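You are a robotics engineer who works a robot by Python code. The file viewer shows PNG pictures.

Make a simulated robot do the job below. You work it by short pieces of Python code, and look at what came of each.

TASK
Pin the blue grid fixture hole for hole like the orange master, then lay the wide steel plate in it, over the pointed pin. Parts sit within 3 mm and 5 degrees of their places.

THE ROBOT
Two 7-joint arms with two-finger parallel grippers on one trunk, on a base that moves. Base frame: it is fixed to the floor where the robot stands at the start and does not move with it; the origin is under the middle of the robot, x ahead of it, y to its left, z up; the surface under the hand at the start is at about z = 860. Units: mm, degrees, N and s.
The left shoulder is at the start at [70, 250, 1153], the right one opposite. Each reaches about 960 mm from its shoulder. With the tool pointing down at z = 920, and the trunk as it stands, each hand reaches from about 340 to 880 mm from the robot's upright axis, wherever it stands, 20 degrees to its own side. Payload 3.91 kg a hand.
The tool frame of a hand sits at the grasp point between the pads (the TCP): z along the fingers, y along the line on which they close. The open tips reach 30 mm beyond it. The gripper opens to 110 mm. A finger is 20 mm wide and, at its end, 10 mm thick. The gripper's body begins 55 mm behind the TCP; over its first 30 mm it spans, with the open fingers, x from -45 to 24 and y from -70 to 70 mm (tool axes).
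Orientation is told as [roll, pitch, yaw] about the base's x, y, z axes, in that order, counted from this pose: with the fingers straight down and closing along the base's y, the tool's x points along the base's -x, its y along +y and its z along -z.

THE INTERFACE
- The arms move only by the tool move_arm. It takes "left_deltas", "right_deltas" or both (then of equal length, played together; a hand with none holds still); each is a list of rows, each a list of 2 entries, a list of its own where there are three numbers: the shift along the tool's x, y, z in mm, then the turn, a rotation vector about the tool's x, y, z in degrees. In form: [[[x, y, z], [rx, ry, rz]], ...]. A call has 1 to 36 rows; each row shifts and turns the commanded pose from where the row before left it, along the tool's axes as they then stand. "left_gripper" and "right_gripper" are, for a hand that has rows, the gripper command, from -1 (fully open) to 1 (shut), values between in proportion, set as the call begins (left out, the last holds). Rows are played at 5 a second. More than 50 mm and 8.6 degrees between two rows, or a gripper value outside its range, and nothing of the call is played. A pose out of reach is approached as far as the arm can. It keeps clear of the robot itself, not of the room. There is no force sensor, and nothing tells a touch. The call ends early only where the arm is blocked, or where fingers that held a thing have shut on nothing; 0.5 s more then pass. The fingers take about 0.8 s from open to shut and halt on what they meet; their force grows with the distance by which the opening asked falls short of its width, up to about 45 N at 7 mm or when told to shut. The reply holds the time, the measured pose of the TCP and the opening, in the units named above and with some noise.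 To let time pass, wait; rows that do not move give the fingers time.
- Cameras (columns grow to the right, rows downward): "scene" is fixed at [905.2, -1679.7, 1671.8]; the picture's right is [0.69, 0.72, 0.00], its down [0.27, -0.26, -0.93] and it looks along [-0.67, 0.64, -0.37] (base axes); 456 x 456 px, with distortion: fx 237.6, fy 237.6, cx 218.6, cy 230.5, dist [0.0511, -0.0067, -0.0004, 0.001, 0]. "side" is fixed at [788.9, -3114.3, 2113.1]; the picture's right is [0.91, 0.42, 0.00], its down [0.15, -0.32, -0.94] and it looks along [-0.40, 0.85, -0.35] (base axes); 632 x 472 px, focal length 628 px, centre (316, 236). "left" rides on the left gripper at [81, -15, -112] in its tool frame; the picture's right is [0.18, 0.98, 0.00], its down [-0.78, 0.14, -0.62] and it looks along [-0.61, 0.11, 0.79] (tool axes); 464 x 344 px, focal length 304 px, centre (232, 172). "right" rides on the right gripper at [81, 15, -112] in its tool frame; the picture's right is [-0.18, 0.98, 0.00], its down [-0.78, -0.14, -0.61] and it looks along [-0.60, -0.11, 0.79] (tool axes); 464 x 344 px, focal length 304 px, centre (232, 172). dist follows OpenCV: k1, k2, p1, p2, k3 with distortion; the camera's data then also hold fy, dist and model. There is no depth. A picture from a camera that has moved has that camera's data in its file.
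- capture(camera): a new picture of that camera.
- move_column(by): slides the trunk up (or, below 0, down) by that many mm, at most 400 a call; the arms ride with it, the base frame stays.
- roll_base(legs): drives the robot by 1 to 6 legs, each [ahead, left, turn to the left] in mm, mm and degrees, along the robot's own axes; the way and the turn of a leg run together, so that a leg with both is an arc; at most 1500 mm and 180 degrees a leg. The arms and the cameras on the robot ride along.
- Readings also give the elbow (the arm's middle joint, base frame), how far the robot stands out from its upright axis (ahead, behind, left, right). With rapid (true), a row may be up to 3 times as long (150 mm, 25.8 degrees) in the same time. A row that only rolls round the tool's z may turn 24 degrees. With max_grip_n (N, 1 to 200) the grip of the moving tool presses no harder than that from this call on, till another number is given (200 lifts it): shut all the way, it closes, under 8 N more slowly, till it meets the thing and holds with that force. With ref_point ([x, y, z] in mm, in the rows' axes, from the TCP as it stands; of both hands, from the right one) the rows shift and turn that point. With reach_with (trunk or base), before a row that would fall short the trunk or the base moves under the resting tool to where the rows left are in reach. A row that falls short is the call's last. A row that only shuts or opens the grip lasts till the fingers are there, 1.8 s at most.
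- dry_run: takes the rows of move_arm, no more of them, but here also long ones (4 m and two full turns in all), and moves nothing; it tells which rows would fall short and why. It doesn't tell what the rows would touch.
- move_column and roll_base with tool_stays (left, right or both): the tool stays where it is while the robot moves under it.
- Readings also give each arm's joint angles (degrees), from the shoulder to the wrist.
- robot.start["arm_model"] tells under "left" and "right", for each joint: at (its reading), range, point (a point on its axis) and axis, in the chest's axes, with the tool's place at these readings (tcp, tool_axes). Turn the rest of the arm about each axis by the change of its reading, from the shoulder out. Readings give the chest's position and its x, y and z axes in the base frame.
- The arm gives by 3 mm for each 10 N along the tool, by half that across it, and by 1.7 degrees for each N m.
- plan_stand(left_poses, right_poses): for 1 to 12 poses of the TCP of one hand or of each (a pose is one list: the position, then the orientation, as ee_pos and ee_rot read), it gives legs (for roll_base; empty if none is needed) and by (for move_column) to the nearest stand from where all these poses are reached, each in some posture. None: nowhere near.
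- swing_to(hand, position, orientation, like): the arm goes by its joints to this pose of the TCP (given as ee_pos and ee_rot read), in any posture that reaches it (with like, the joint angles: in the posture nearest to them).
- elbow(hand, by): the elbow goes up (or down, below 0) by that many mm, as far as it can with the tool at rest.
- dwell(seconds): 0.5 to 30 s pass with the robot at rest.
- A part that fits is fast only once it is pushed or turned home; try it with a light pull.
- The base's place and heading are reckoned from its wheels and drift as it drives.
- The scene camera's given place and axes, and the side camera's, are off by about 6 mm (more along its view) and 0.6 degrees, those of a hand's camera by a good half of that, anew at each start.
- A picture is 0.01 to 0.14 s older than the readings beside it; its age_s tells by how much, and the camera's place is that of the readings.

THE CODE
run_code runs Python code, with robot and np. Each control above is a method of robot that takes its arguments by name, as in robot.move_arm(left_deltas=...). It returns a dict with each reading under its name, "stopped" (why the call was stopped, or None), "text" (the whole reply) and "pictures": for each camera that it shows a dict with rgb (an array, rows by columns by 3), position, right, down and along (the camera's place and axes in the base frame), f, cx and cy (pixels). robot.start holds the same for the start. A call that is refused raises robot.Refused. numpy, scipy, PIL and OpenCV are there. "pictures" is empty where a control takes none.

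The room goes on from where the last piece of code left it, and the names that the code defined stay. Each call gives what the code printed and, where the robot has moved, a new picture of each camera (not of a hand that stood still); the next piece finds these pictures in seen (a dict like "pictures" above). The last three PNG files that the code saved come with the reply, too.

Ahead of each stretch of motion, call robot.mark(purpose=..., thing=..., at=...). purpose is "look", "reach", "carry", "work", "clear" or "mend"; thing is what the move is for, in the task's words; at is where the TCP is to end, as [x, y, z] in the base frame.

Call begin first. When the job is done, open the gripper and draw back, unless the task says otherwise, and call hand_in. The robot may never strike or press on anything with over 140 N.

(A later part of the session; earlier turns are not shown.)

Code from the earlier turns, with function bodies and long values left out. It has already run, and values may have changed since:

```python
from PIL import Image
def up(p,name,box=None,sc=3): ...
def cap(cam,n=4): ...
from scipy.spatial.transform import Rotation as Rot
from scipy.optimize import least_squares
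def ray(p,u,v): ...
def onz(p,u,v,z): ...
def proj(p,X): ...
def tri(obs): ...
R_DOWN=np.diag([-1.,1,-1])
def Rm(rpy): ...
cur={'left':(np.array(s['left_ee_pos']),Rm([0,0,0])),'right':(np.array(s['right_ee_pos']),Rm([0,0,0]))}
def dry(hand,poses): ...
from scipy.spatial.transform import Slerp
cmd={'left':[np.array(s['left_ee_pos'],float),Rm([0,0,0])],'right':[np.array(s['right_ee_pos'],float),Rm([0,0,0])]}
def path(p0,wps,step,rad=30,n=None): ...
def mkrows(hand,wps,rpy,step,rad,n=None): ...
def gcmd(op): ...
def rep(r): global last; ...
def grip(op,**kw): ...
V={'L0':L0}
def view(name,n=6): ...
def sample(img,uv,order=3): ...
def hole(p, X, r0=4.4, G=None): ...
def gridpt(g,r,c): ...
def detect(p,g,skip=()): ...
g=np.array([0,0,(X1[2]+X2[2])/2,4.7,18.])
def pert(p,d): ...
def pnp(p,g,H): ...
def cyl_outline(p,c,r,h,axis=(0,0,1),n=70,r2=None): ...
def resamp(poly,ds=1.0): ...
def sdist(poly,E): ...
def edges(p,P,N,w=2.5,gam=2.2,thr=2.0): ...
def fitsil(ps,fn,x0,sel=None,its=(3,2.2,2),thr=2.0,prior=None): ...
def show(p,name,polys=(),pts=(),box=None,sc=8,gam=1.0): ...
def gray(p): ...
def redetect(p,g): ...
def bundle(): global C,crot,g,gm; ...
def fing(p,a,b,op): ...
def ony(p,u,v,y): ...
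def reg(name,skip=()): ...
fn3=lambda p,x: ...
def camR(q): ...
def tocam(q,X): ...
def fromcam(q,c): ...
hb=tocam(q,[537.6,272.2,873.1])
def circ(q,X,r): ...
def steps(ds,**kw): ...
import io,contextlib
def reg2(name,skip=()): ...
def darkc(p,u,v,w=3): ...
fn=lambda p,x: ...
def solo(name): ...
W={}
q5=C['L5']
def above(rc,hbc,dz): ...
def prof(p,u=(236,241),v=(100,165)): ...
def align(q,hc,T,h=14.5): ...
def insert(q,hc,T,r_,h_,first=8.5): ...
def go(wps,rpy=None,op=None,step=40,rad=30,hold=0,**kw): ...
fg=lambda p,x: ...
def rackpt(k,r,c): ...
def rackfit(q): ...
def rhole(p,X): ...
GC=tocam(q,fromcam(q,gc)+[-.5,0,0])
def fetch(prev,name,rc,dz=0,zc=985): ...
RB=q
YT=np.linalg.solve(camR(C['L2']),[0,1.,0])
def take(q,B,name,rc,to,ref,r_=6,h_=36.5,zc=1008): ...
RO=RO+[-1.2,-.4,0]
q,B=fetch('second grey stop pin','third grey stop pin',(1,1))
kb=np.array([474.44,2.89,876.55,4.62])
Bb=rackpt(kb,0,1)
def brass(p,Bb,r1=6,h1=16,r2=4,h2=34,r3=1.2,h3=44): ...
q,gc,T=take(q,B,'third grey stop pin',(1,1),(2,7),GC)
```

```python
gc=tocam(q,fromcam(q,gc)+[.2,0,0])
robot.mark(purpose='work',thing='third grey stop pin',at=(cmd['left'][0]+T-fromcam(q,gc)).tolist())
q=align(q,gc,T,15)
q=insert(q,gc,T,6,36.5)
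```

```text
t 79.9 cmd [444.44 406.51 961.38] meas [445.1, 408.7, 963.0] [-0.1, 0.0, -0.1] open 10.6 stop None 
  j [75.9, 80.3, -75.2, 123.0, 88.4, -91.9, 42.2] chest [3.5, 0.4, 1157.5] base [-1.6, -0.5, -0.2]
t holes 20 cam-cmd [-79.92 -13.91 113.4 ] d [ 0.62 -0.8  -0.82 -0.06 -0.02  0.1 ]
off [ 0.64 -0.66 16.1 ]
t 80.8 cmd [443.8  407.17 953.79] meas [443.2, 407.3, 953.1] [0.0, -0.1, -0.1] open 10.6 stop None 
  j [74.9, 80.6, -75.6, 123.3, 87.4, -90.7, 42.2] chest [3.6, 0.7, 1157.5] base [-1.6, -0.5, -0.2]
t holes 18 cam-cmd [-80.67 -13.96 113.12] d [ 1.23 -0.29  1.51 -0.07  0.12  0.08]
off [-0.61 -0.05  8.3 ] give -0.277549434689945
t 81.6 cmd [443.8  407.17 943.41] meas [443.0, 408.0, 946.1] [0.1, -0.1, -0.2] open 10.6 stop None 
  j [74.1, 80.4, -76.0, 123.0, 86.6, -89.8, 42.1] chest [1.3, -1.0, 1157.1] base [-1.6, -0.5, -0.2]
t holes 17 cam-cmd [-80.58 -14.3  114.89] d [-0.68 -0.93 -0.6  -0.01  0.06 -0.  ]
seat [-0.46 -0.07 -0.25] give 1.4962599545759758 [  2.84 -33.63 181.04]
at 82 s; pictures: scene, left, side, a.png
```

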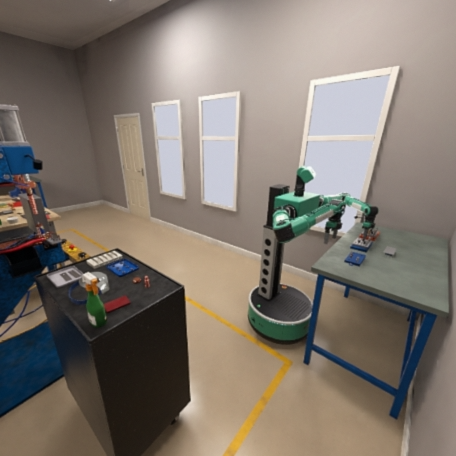

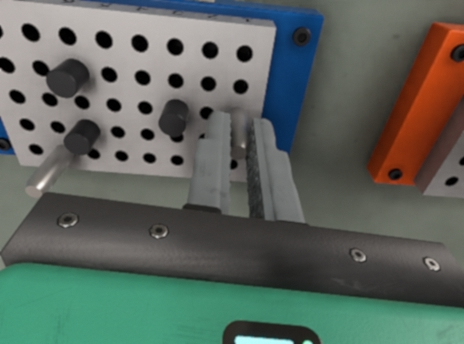

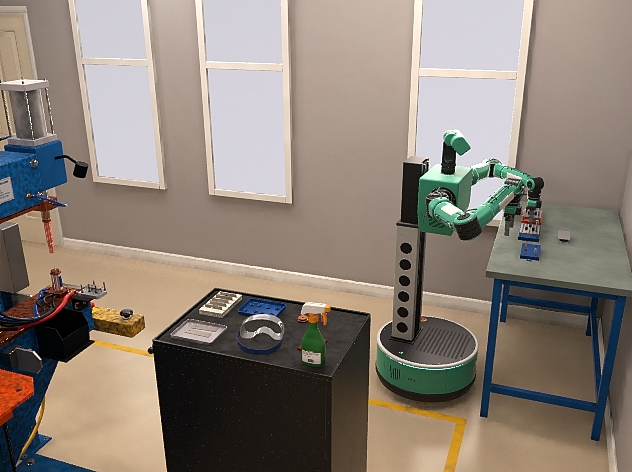

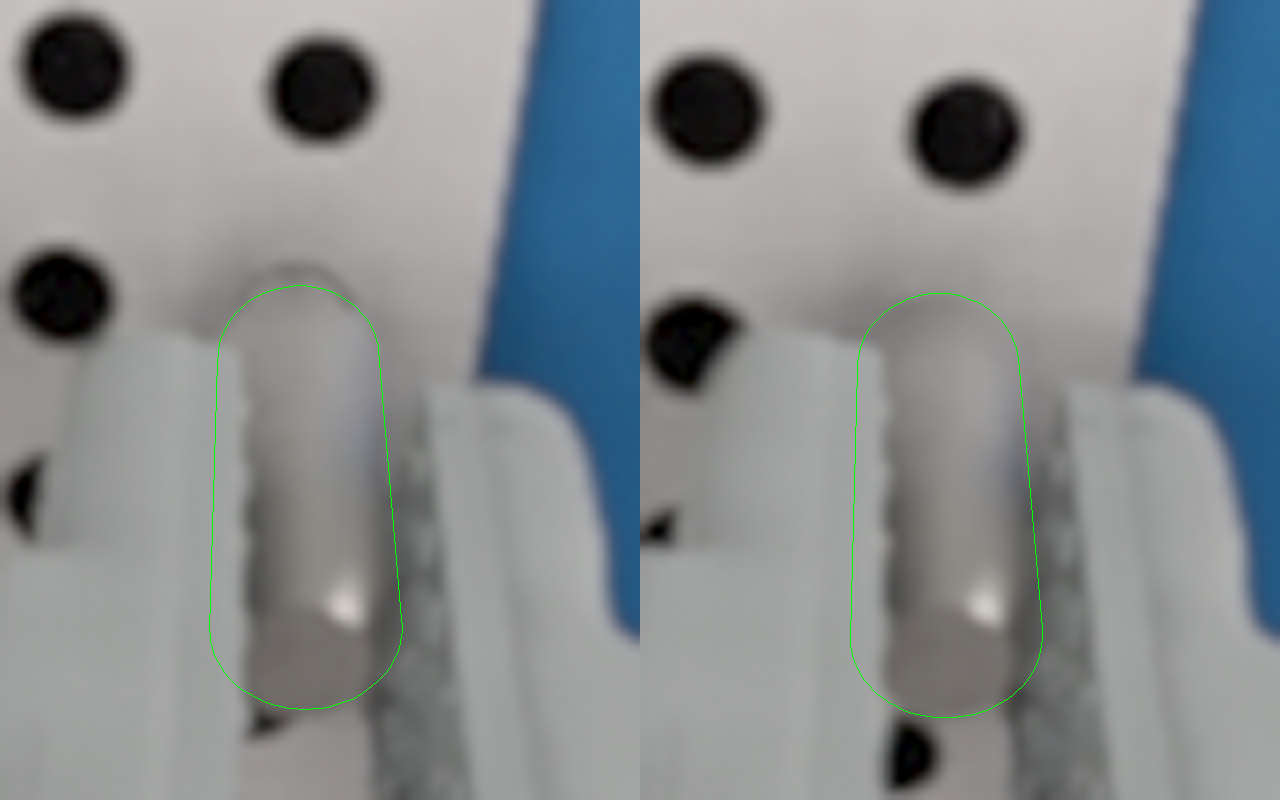

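```python
q,B=fetch('third grey stop pin','pointed pin',(0,1),dz=-17.5)
BC=tocam(q5,fromcam(q5,GC)+[0,0,17.5]);print(BC,hb,(BC-hb)@YT, B-fromcam(q,BC))
show(q,'a.png',brass(q,B,h2=33,h3=42.5),box=(170,70,320,190),gam=.7,sc=6);
```

```text
t 82.6 cmd [443.8  407.17 944.91] meas [444.2, 408.6, 944.6] [0.1, 0.0, -0.2] open 27.7 stop None 
  j [73.9, 80.5, -76.1, 123.1, 86.5, -89.7, 42.2] chest [3.3, -0.5, 1157.5] base [-1.6, -0.5, -0.2]
t 87.8 cmd [472.02  43.04 909.3 ] meas [473.2, 41.1, 909.6] [0.1, 0.0, -0.2] open 27.7 stop None 
  j [76.5, 26.3, -84.0, 114.1, 78.6, -94.9, 86.6] chest [4.8, -1.3, 1157.6] base [-1.6, -0.5, -0.2]
t holes 0 cam-cmd [-79.82 -16.14 112.1 ] d [0. 0. 0. 0. 0. 0.]
rack [476.35   3.91 876.61   4.72] [(0, 0), (0, 3), (0, 2)] [np.float64(4.4), np.float64(4.41), np.float64(4.42)] [-0.19  0.15 -0.32  0.05  0.51 -0.19 -0.15 -0.39]
err [-0.3   2.53 18.31]
[  3.09 -23.83 165.77] [  2.85 -24.17 163.97] 0.48319290542739407 [-0.22  2.58  0.81]
at 88 s; pictures: scene, left, side, a.png
```

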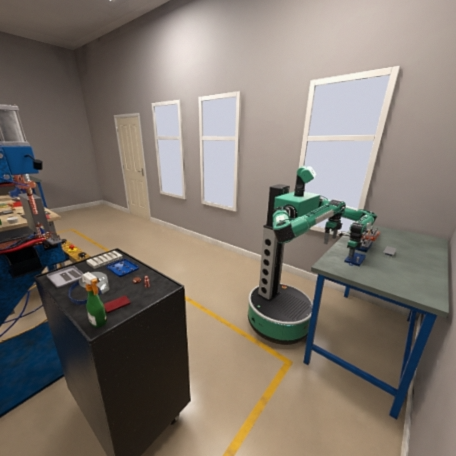

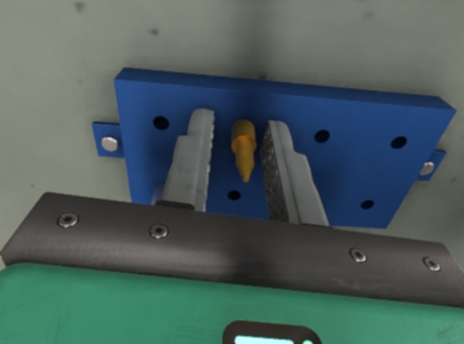

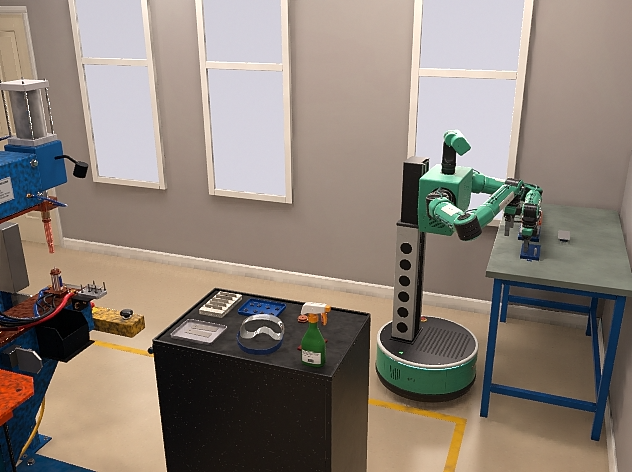

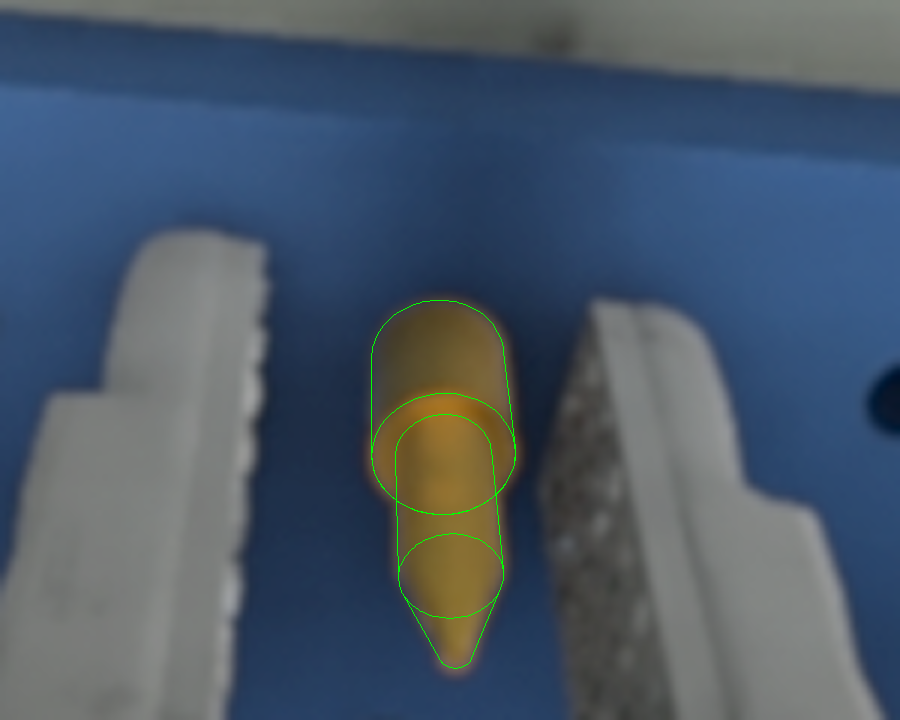

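```python
BC=BC-YT*.25
q,bc,T=take(q,B,'pointed pin',(0,1),(2,0),BC,h_=16,zc=975)
```

```text
t 88.4 cmd [471.85  45.3  909.95] meas [473.8, 45.4, 909.6] [0.1, -0.1, -0.2] open 27.7 stop None 
  j [76.5, 26.9, -83.9, 114.4, 78.7, -94.9, 86.3] chest [4.7, -1.1, 1157.6] base [-1.6, -0.5, -0.2]
t 89.9 cmd [471.85  45.3  909.95] meas [472.8, 44.6, 909.7] [0.0, 0.2, -0.1] open 10.7 stop None 
  j [76.4, 26.8, -83.8, 114.4, 78.8, -94.9, 86.3] chest [5.0, -1.6, 1157.6] base [-1.6, -0.5, -0.2]
t holes 0 cam-cmd [-80.75 -14.5  111.65] d [0. 0. 0. 0. 0. 0.]
rack [475.52   3.81 876.01   4.77] [(0, 0), (0, 3), (0, 2)] [np.float64(4.38), np.float64(4.39), np.float64(4.39)] [ 0.05 -0.07  0.28  0.1  -0.33  0.01  0.19 -0.99]
in hand [ 0.06 -0.56  0.12]
t 93.6 cmd [455.98 283.47 944.98] meas [457.0, 283.5, 947.7] [0.3, 0.1, 0.0] open 10.7 stop None 
  j [75.0, 63.1, -75.9, 126.1, 84.7, -94.7, 61.9] chest [4.8, -0.6, 1157.8] base [-1.6, -0.5, -0.2]
t holes 11 cam-cmd [-79.57 -15.54 113.5 ] d [ 1.3  -0.88 -0.72 -0.    0.03  0.09]
off [ 1.02  0.78 18.34]
at 94 s; pictures: scene, left, side, a.png
```

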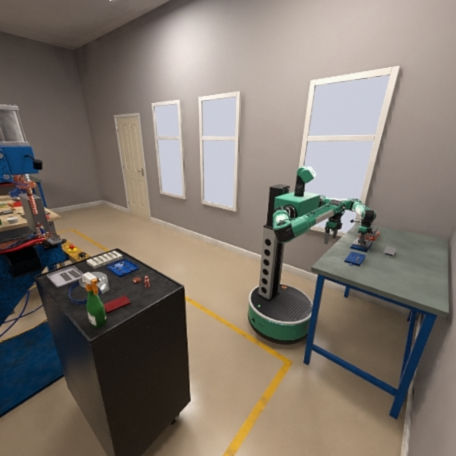

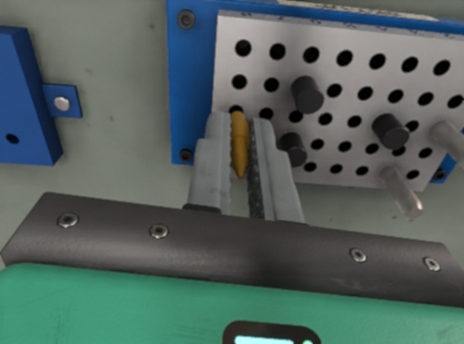

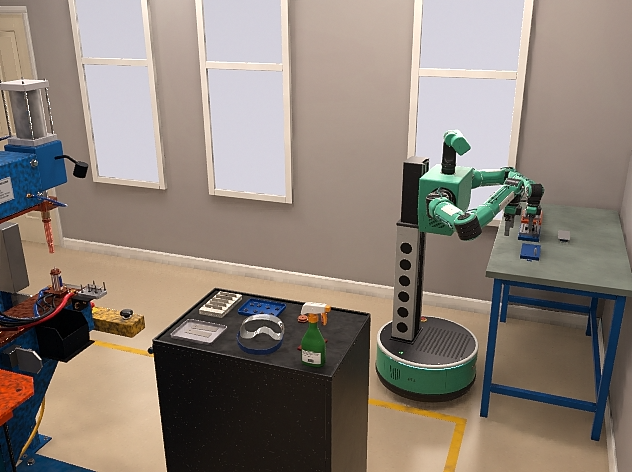

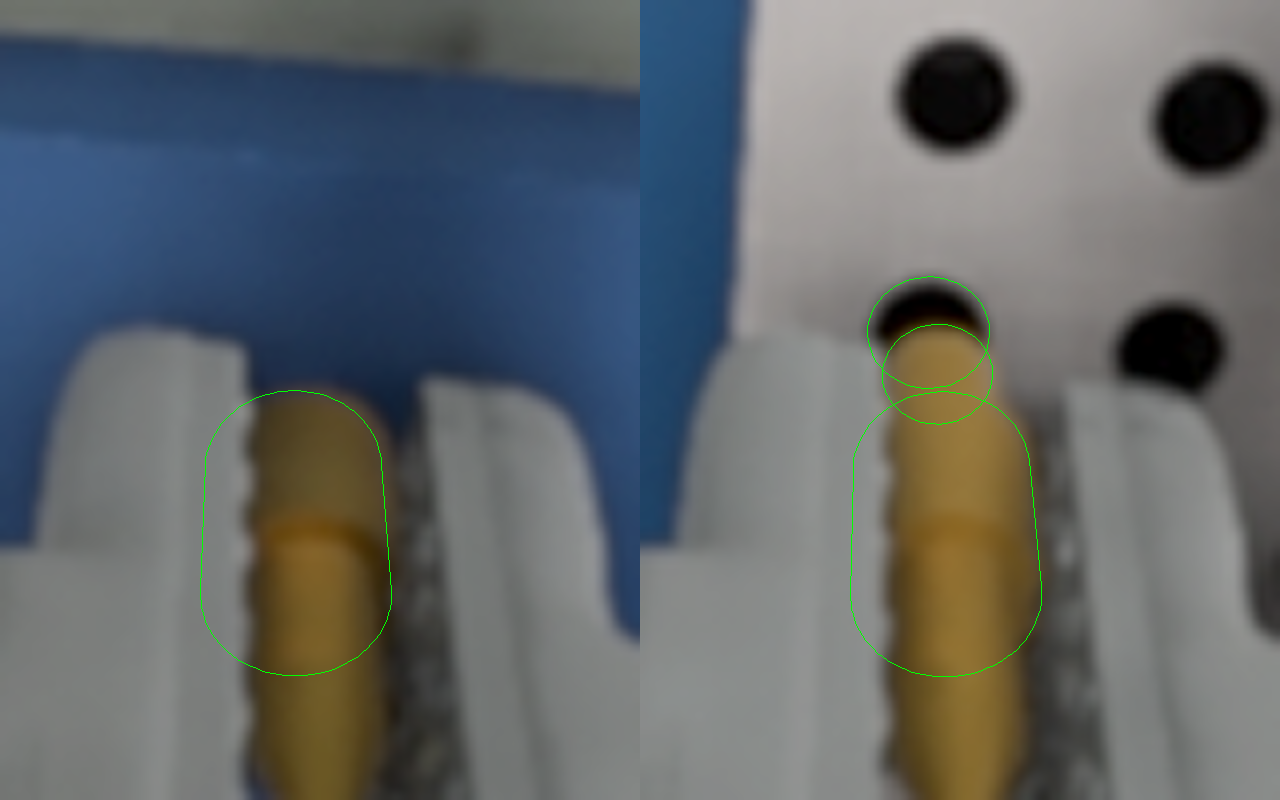

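```python
bc=tocam(q,fromcam(q,bc)+[.1,.1,0])
robot.mark(purpose='work',thing='pointed pin',at=(cmd['left'][0]+T-fromcam(q,bc)).tolist())
q=align(q,bc,T,14.5)
q=insert(q,bc,T,6,16)
```

```text
t 94.5 cmd [454.86 282.59 941.14] meas [456.4, 283.0, 942.6] [0.0, 0.1, -0.1] open 10.7 stop None 
  j [74.4, 63.5, -76.0, 126.3, 84.3, -94.0, 61.7] chest [4.7, -0.5, 1157.8] base [-1.6, -0.5, -0.2]
t holes 11 cam-cmd [-80.36 -14.15 113.03] d [-0.91 -1.66 -0.93 -0.01  0.03  0.05]
off [-0.67  0.6  14.  ]
t 95.6 cmd [455.52 281.99 935.64] meas [455.4, 282.9, 935.9] [0.1, 0.1, -0.2] open 10.7 stop None 
  j [75.0, 63.4, -77.9, 126.0, 83.7, -92.9, 61.6] chest [4.5, -1.0, 1157.5] base [-1.6, -0.5, -0.2]
t holes 10 cam-cmd [-79.95 -14.22 111.66] d [-0.03 -0.63 -1.2   0.07  0.02  0.03]
off [0.46 0.29 7.2 ] give -1.3699932570029887
t 96.7 cmd [455.52 281.99 925.27] meas [456.9, 283.4, 928.1] [0.1, 0.0, -0.1] open 10.7 stop None 
  j [74.2, 63.4, -78.2, 126.0, 82.6, -92.2, 61.6] chest [4.3, -1.0, 1157.7] base [-1.6, -0.5, -0.2]
t holes 9 cam-cmd [-80.21 -14.18 114.41] d [-0.19 -0.5   0.18  0.01  0.    0.04]
seat [ 0.44  0.23 -0.31] give 1.3794122817155312 [  2.76 -23.83 165.22]
at 97 s; pictures: scene, left, side, a.png
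```

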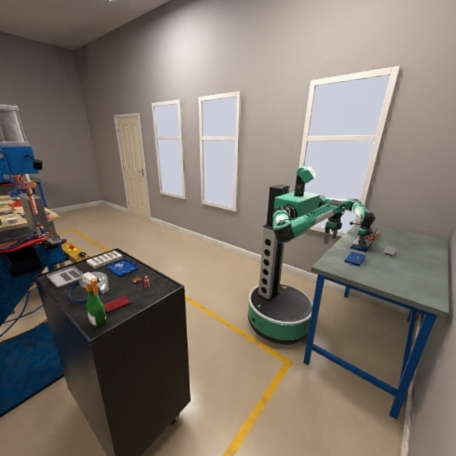

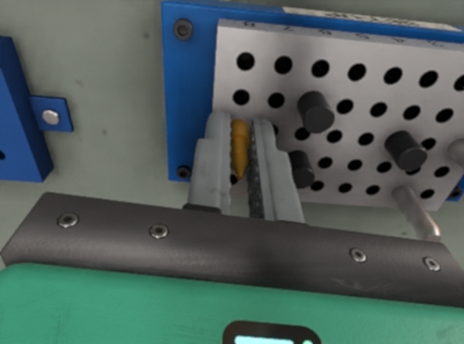

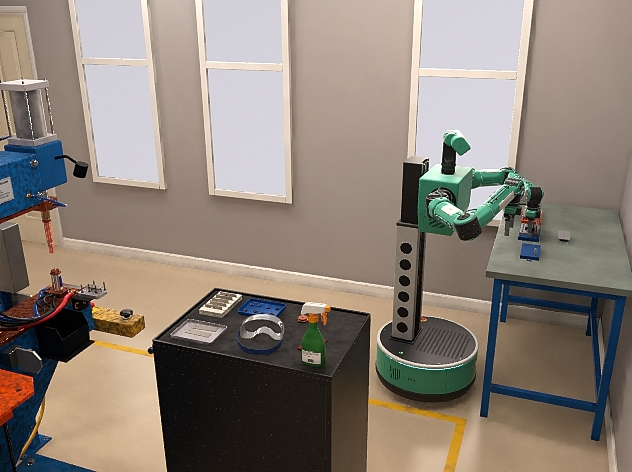

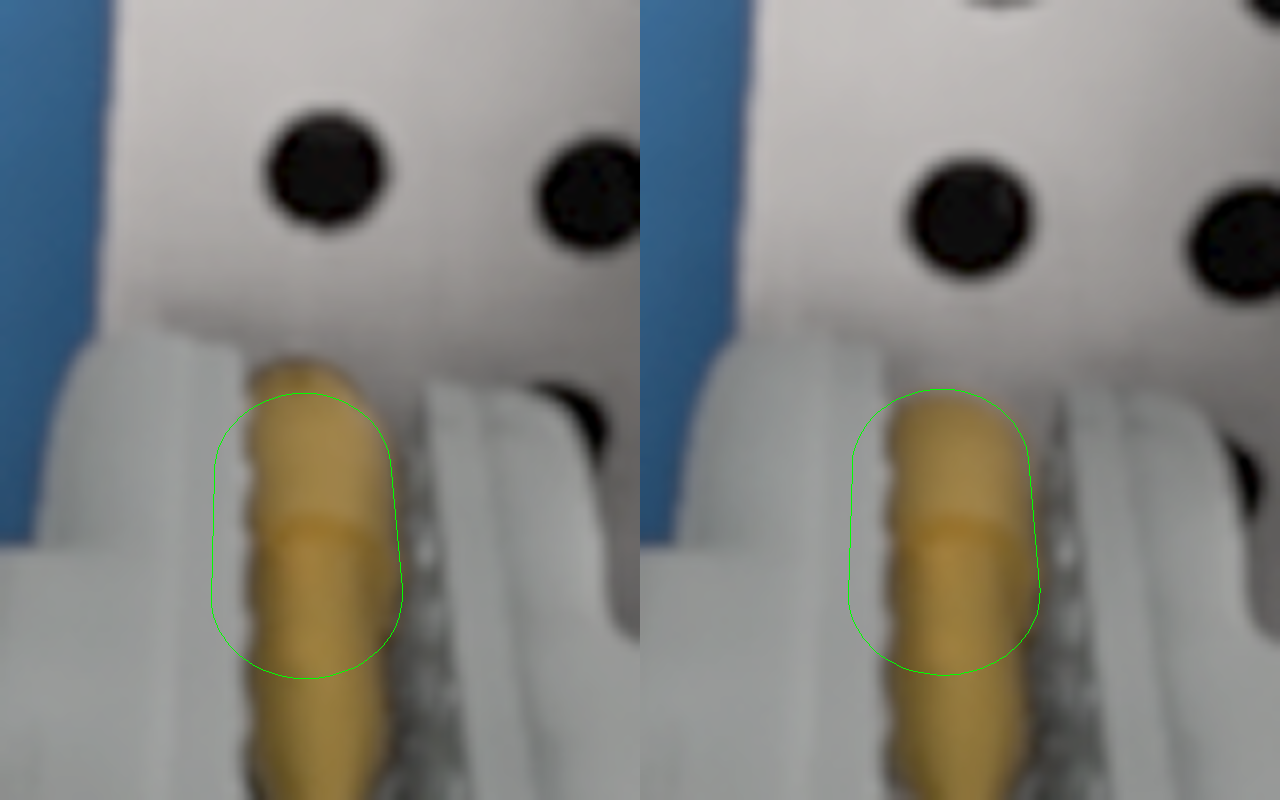

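```python
q,B=fetch('pointed pin','fourth grey stop pin',(1,0),zc=992)
```

```text
t 97.9 cmd [455.52 281.99 926.77] meas [456.8, 281.7, 927.2] [0.1, 0.1, -0.1] open 27.5 stop None 
  j [74.1, 63.2, -78.2, 126.0, 82.5, -92.2, 61.8] chest [4.7, -0.6, 1157.5] base [-1.6, -0.5, -0.2]
t 102.5 cmd [523.48   3.15 926.8 ] meas [524.4, 3.8, 926.8] [0.2, 0.0, -0.1] open 27.5 stop None 
  j [79.5, 19.7, -83.3, 102.4, 80.7, -95.2, 81.6] chest [5.3, -0.2, 1156.5] base [-1.6, -0.5, -0.2]
t holes 0 cam-cmd [-80.28 -13.25 111.6 ] d [0. 0. 0. 0. 0. 0.]
rack [475.92   5.24 876.43   4.79] [(0, 0), (1, 2), (1, 3), (0, 2), (1, 1), (0, 1)] [np.float64(4.46), np.float64(4.42), np.float64(4.39), np.float64(4.43), np.float64(4.4), np.float64(4.44)] [-0.29  0.15 -0.26  0.17 -0.41  0.08  0.31 -0.37  0.4   0.01  0.2   0.02  0.35 -0.57]
err [-0.46  0.93  1.05]
at 103 s; pictures: scene, left, side, a.png
```

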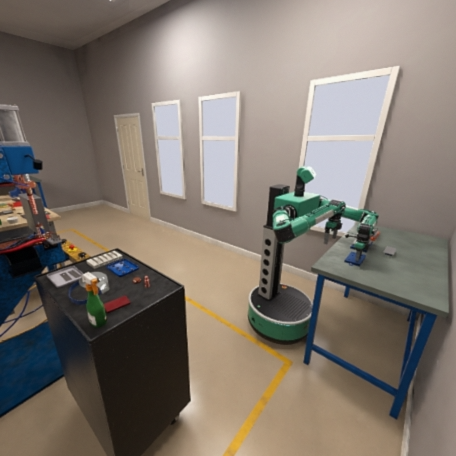

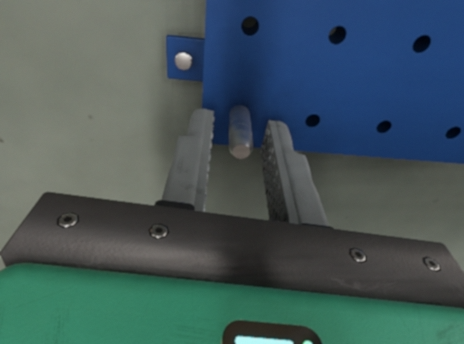

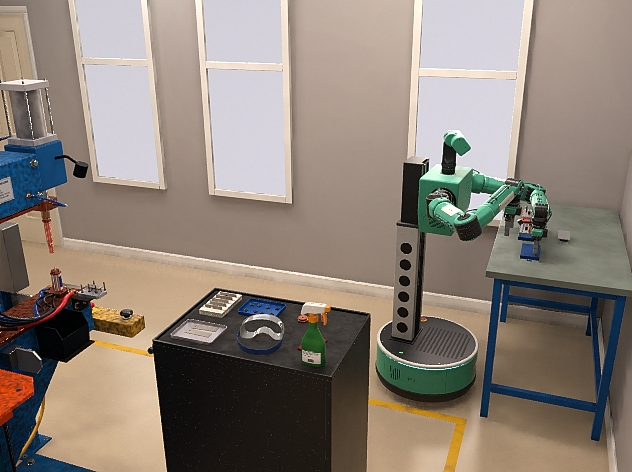

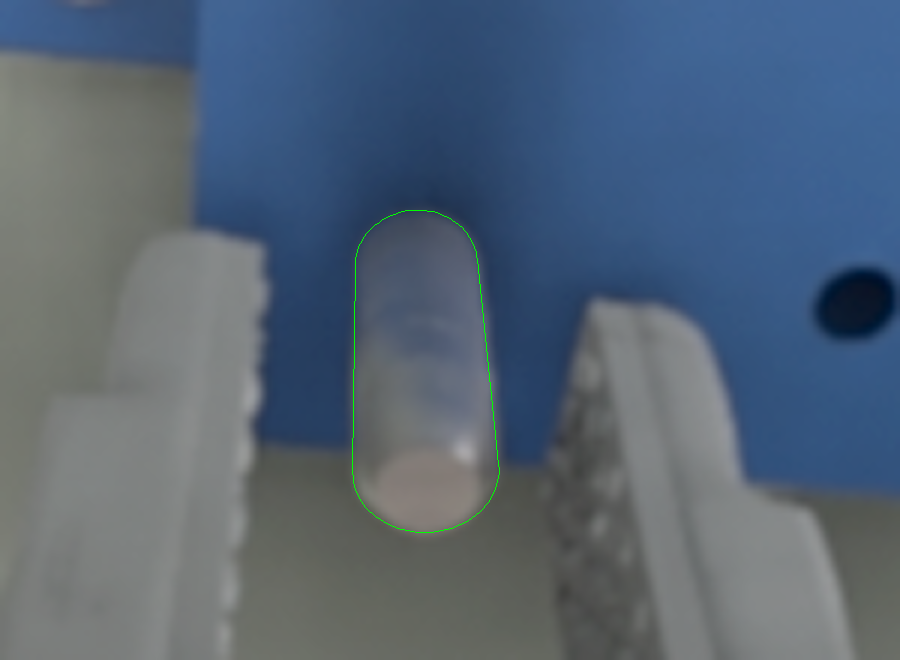

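```python
CO=np.array([-80.1,-14.7,113.0])
q,gc,T=take(q,B,'fourth grey stop pin',(1,0),(0,4),GC,zc=1010)
```

```text
t 102.9 cmd [523.12   3.89 927.64] meas [523.9, 4.6, 927.8] [0.2, 0.0, -0.1] open 27.5 stop None 
  j [79.5, 19.8, -83.3, 102.5, 80.7, -95.2, 81.6] chest [5.3, -0.2, 1156.5] base [-1.6, -0.5, -0.2]
t 104.1 cmd [523.12   3.89 927.64] meas [523.4, 4.2, 928.2] [-0.1, -0.3, 0.0] open 10.4 stop None 
  j [79.4, 19.8, -83.2, 102.7, 80.5, -95.1, 81.7] chest [5.2, -0.1, 1156.5] base [-1.6, -0.5, -0.2]
t holes 0 cam-cmd [-81.12 -13.99 111.46] d [0. 0. 0. 0. 0. 0.]
rack [475.91   4.05 876.81   4.7 ] [(0, 0), (1, 2), (1, 3), (0, 2), (1, 1), (0, 1)] [np.float64(4.47), np.float64(4.42), np.float64(4.41), np.float64(4.42), np.float64(4.42), np.float64(4.43)] [-0.56 -0.09 -0.17 -0.48 -0.26 -0.1   0.4  -0.12  0.06 -0.04  0.47  0.72 -0.27 -0.19]
in hand [0.15 0.13 0.47]
t 109.5 cmd [414.06 350.88 962.13] meas [412.8, 352.6, 962.7] [0.2, 0.0, 0.0] open 10.4 stop None 
  j [76.1, 77.4, -76.1, 131.3, 87.8, -92.3, 53.5] chest [2.3, 0.7, 1162.5] base [-1.6, -0.5, -0.2]
t holes 10 cam-cmd [-81.74 -14.21 112.86] d [-1.08 -0.23 -0.21 -0.02  0.09  0.04]
off [-1.25  0.68 17.56]
at 109 s; pictures: scene, left, side, a.png
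```

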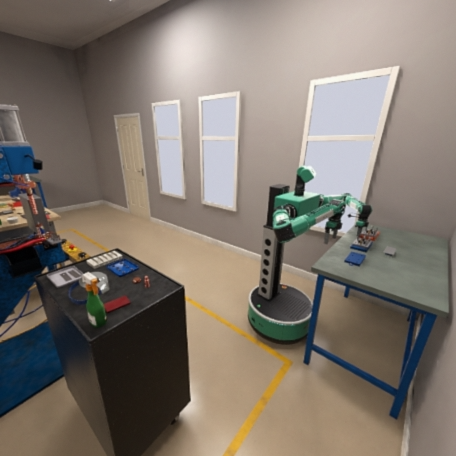

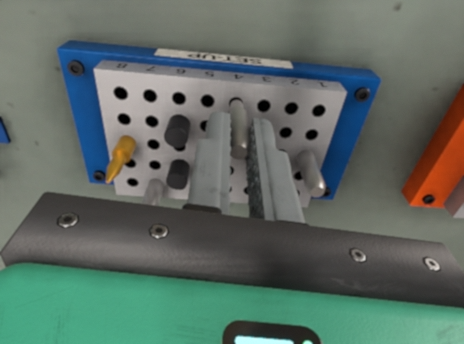

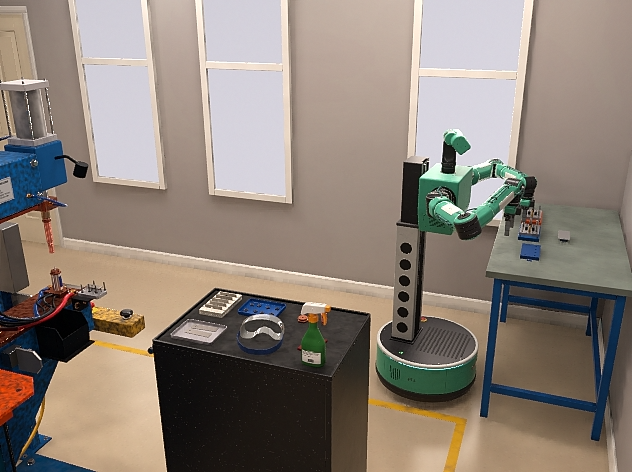

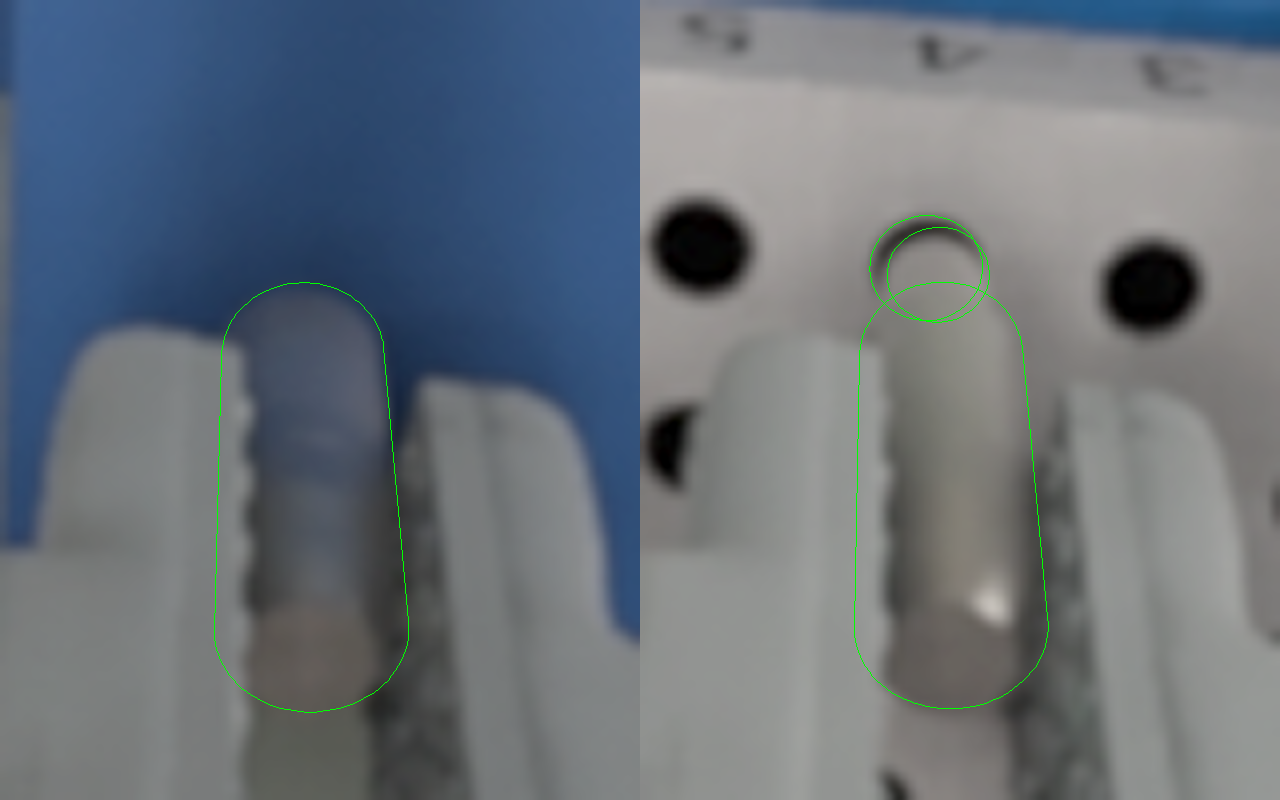

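```python
gc=tocam(q,fromcam(q,gc)+[.3,-.1,0])
robot.mark(purpose='work',thing='fourth grey stop pin',at=(cmd['left'][0]+T-fromcam(q,gc)).tolist())
q=align(q,gc,T,14.8)
q=insert(q,gc,T,6,36.5)
```

```text
t 110.2 cmd [415.01 350.31 959.37] meas [414.8, 350.3, 958.8] [0.2, 0.1, 0.0] open 10.4 stop None 
  j [75.7, 77.0, -76.3, 131.2, 87.3, -92.0, 53.6] chest [2.4, 0.7, 1162.5] base [-1.6, -0.5, -0.2]
t holes 9 cam-cmd [-80.51 -15.   112.49] d [ 1.5  -0.99 -0.14 -0.03 -0.   -0.03]
off [ 1.15 -0.68 14.42]
t 111.2 cmd [413.86 350.98 953.45] meas [413.0, 350.6, 952.3] [0.2, 0.0, 0.1] open 10.4 stop None 
  j [75.1, 77.4, -76.6, 131.4, 86.5, -91.2, 53.5] chest [2.5, 0.7, 1162.5] base [-1.6, -0.5, -0.2]
t holes 9 cam-cmd [-81.23 -15.27 112.44] d [ 1.33 -0.89 -0.1   0.04  0.05 -0.03]
off [-0.5  -0.08  8.59] give -0.0453069831008861
t 112.0 cmd [413.86 350.98 943.02] meas [413.1, 351.6, 945.6] [0.3, 0.0, 0.1] open 10.4 stop None 
  j [74.1, 77.1, -77.2, 131.1, 85.2, -90.5, 53.6] chest [1.8, 0.6, 1162.6] base [-1.6, -0.5, -0.2]
t holes 7 cam-cmd [-81.06 -15.68 113.93] d [ 0.6  -0.4  -0.65  0.03  0.03  0.02]
seat [-0.2  -0.16 -0.26] give 1.4353399756197405 [  3.   -33.52 179.48]
at 112 s; pictures: scene, left, side, a.png
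```

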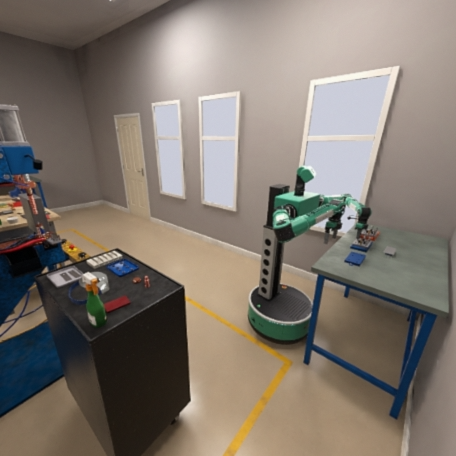

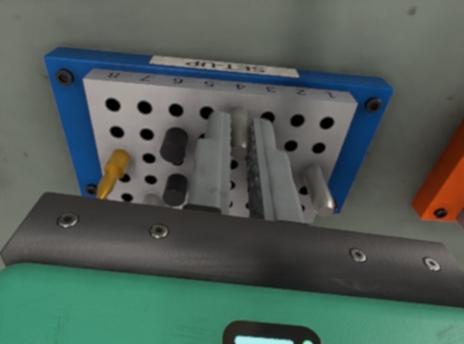

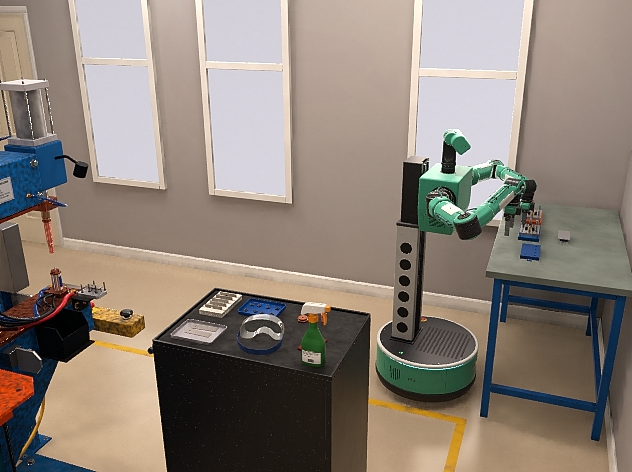

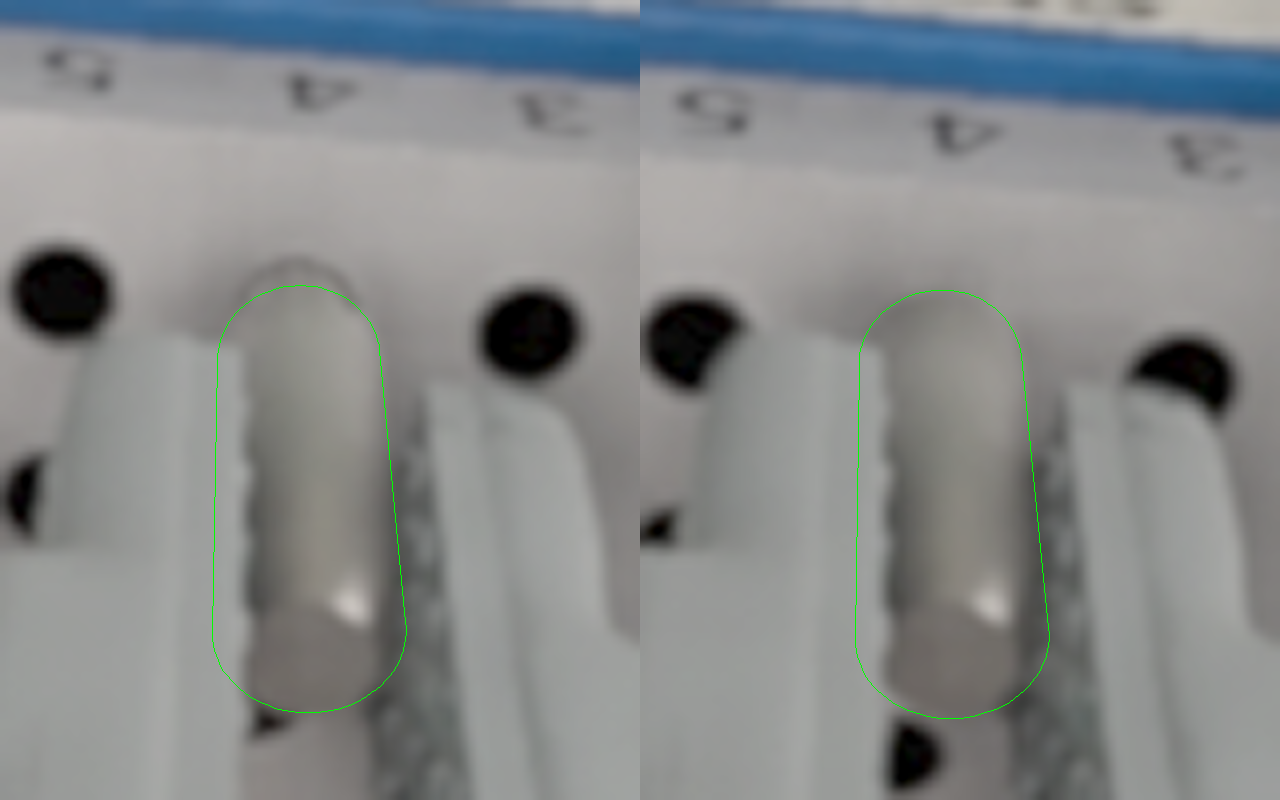

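```python
print(tri([(C['L0'],1096/6-.5,946/6-.5),(C['L2'],1220/3-.5,598/3-.5),(C['L1'],787/3-.5,651/3-.5)]))
for z in [881]:
    print([onz(C['L2'],u/3-.5,v/3-.5,z) for u,v in [(727,561),(1220,598),(769,644)]],onz(C['L0'],1094/6-.5,1137/6-.5,z))
print('block',[onz(C['L2'],u/3-.5,v/3-.5,858.4) for u,v in [(790,546),(1105,567)]],[onz(C['L1'],u/3-.5,v/3-.5,858.4) for u,v in [(492,609),(725,625)]])
cur['left']=tuple(cmd['left'])
print(dry('left',[(414,351,990),(630,335,985,0,0,94.7),(632,355,902,0,0,94.7),(632,355,985,0,0,94.7),(452,332,985,0,0,94.7),(452,332,932,0,0,94.7)]))
show(C['L2'],'a.png',box=(230,170,420,240),sc=7,gam=.7);
```

```text
(array([595.56, 428.48, 880.27]), [np.float64(0.8556007727646106), np.float64(0.2309325720606981), np.float64(0.630833742659855)])
[array([606.07, 293.24, 881.  ]), array([595.27, 427.82, 881.  ]), array([634.17, 311.06, 881.  ])] [653.52 433.12 881.  ]
block [array([615.91, 314.6 , 858.4 ]), array([607.19, 408.65, 858.4 ])] [array([616.2 , 314.78, 858.4 ]), array([608.12, 407.4 , 858.4 ])]
every row is in reach
at 112 s; pictures: scene, side, a.png
```

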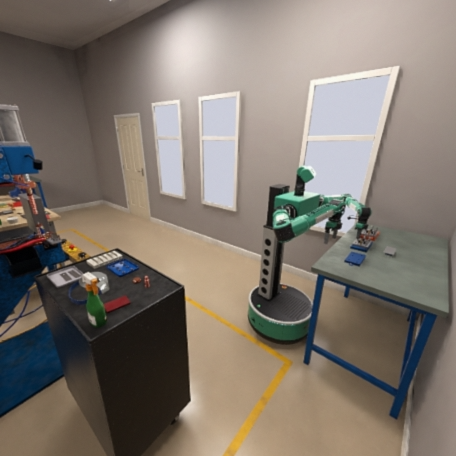

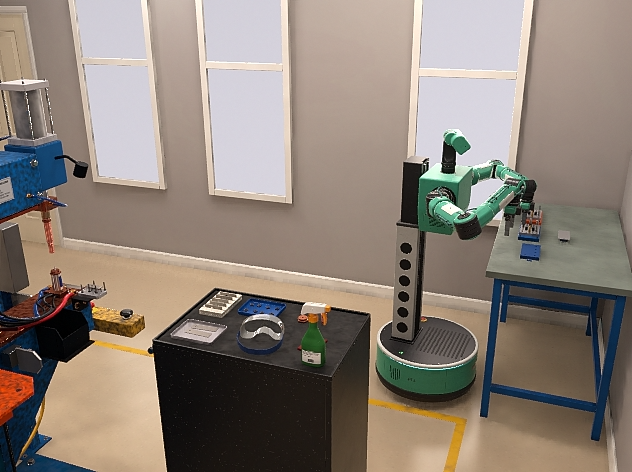

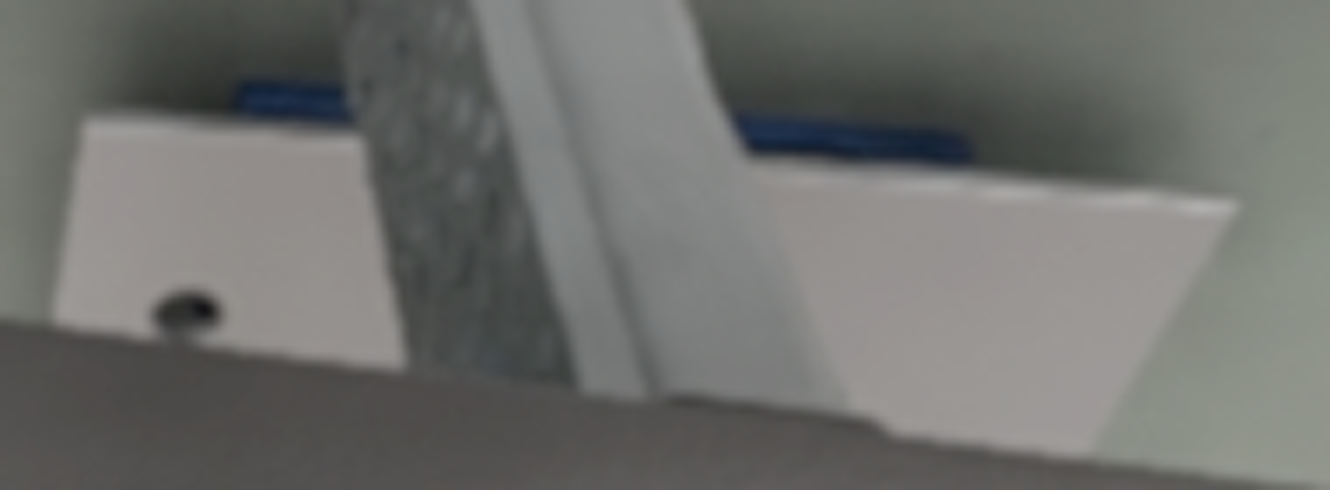

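```python
MM=np.array([0.5,-2.5,0])
def corr(p):
    Rz=cmd['left'][1]@R_DOWN.T; return pert(p,np.r_[Rz@MM-MM,Rz@crot])
def solo(name,sig=1):
    with contextlib.redirect_stdout(io.StringIO()): p=view(name)
    V.pop(name); q=corr(p); d=np.zeros(6)
    for i in range(2):
        H=detect(pert(q,d),g)
        if len(H)<2: break
        X=np.array([gridpt(g,*k) for k in H]);U=np.array([h[0] for h in H.values()])
        d=least_squares(lambda d:np.r_[(proj(pert(q,d),X)-U).ravel()/.07,d/[1,1,1,.1,.1,.1]/sig],d,loss='soft_l1',f_scale=2).x
    q=pert(q,d); q['H']=H; print(name,'holes',len(H),'cam-cmd',q['position']-cmd['left'][0],'d',d); W[name]=q; return q
def go2(wps,rpy,u0,u1,op=None,step=30,rad=16,hold=1):
    p,R=cmd['left'];P,u=path(p,wps,step,rad);sl=Slerp([0,1],Rot.from_matrix([R,Rm(rpy)]));rows=[]
    for x,t in zip(P,u):
        Rn=sl(np.clip((t-u0)/(u1-u0),0,1)).as_matrix()
        rows.append([(R.T@(x-p)).tolist(),np.degrees(Rot.from_matrix(R.T@Rn).as_rotvec()).tolist()]);p,R=x,Rn
    r=robot.move_arm(left_deltas=rows+[[[0,0,0],[0,0,0]]]*hold,**({} if op is None else dict(left_gripper=gcmd(op))));cmd['left']=[p,R];rep(r);return r
c=cmd['left'][0].copy()
robot.mark(purpose='clear',thing='fourth grey stop pin',at=[c[0],c[1],978])
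steps([(0,0,1.5)],left_gripper=gcmd(30))
go([(c[0],c[1],978)],step=20)
q=solo('F0');up(q,'b.png',(40,0,400,200),4)
robot.mark(purpose='reach',thing='wide steel plate',at=[631,355,902])
go2([(450,350,992),(600,345,985),(631.5,345,962)],[0,0,94.7],0,1,op=84,step=19,rad=30)
q=solo('Q0');up(q,'a.png')
```

```text
t 112.9 cmd [413.86 350.98 944.52] meas [414.2, 350.2, 944.0] [-0.1, 0.4, -0.1] open 29.5 stop None 
  j [74.0, 77.1, -77.1, 131.0, 85.7, -90.3, 53.4] chest [2.3, 0.7, 1162.5] base [-1.6, -0.5, -0.2]
t 114.0 cmd [413.86 350.98 978.  ] meas [414.4, 350.4, 977.7] [-0.2, 0.4, 0.0] open 29.5 stop None 
  j [78.4, 77.0, -74.3, 131.1, 91.1, -95.1, 53.8] chest [2.6, 0.1, 1152.2] base [-1.6, -0.5, -0.2]
F0 holes 12 cam-cmd [-80.65 -15.67 111.66] d [-0.89 -0.79 -1.54  0.04 -0.03  0.08]
t 117.2 cmd [631.5 345.  962. ] meas [631.7, 344.6, 962.3] [0.1, 0.0, 94.8] open 83.6 stop None 
  j [80.5, 52.5, -75.5, 91.5, 84.3, -96.9, 132.8] chest [4.3, -0.4, 1150.6] base [-1.6, -0.5, -0.2]
Q0 holes 4 cam-cmd [ 24.81 -76.05 111.31] d [ 0.66  0.24 -0.69  0.02 -0.03  0.05]
at 117 s; pictures: scene, left, side, b.png, a.png
```

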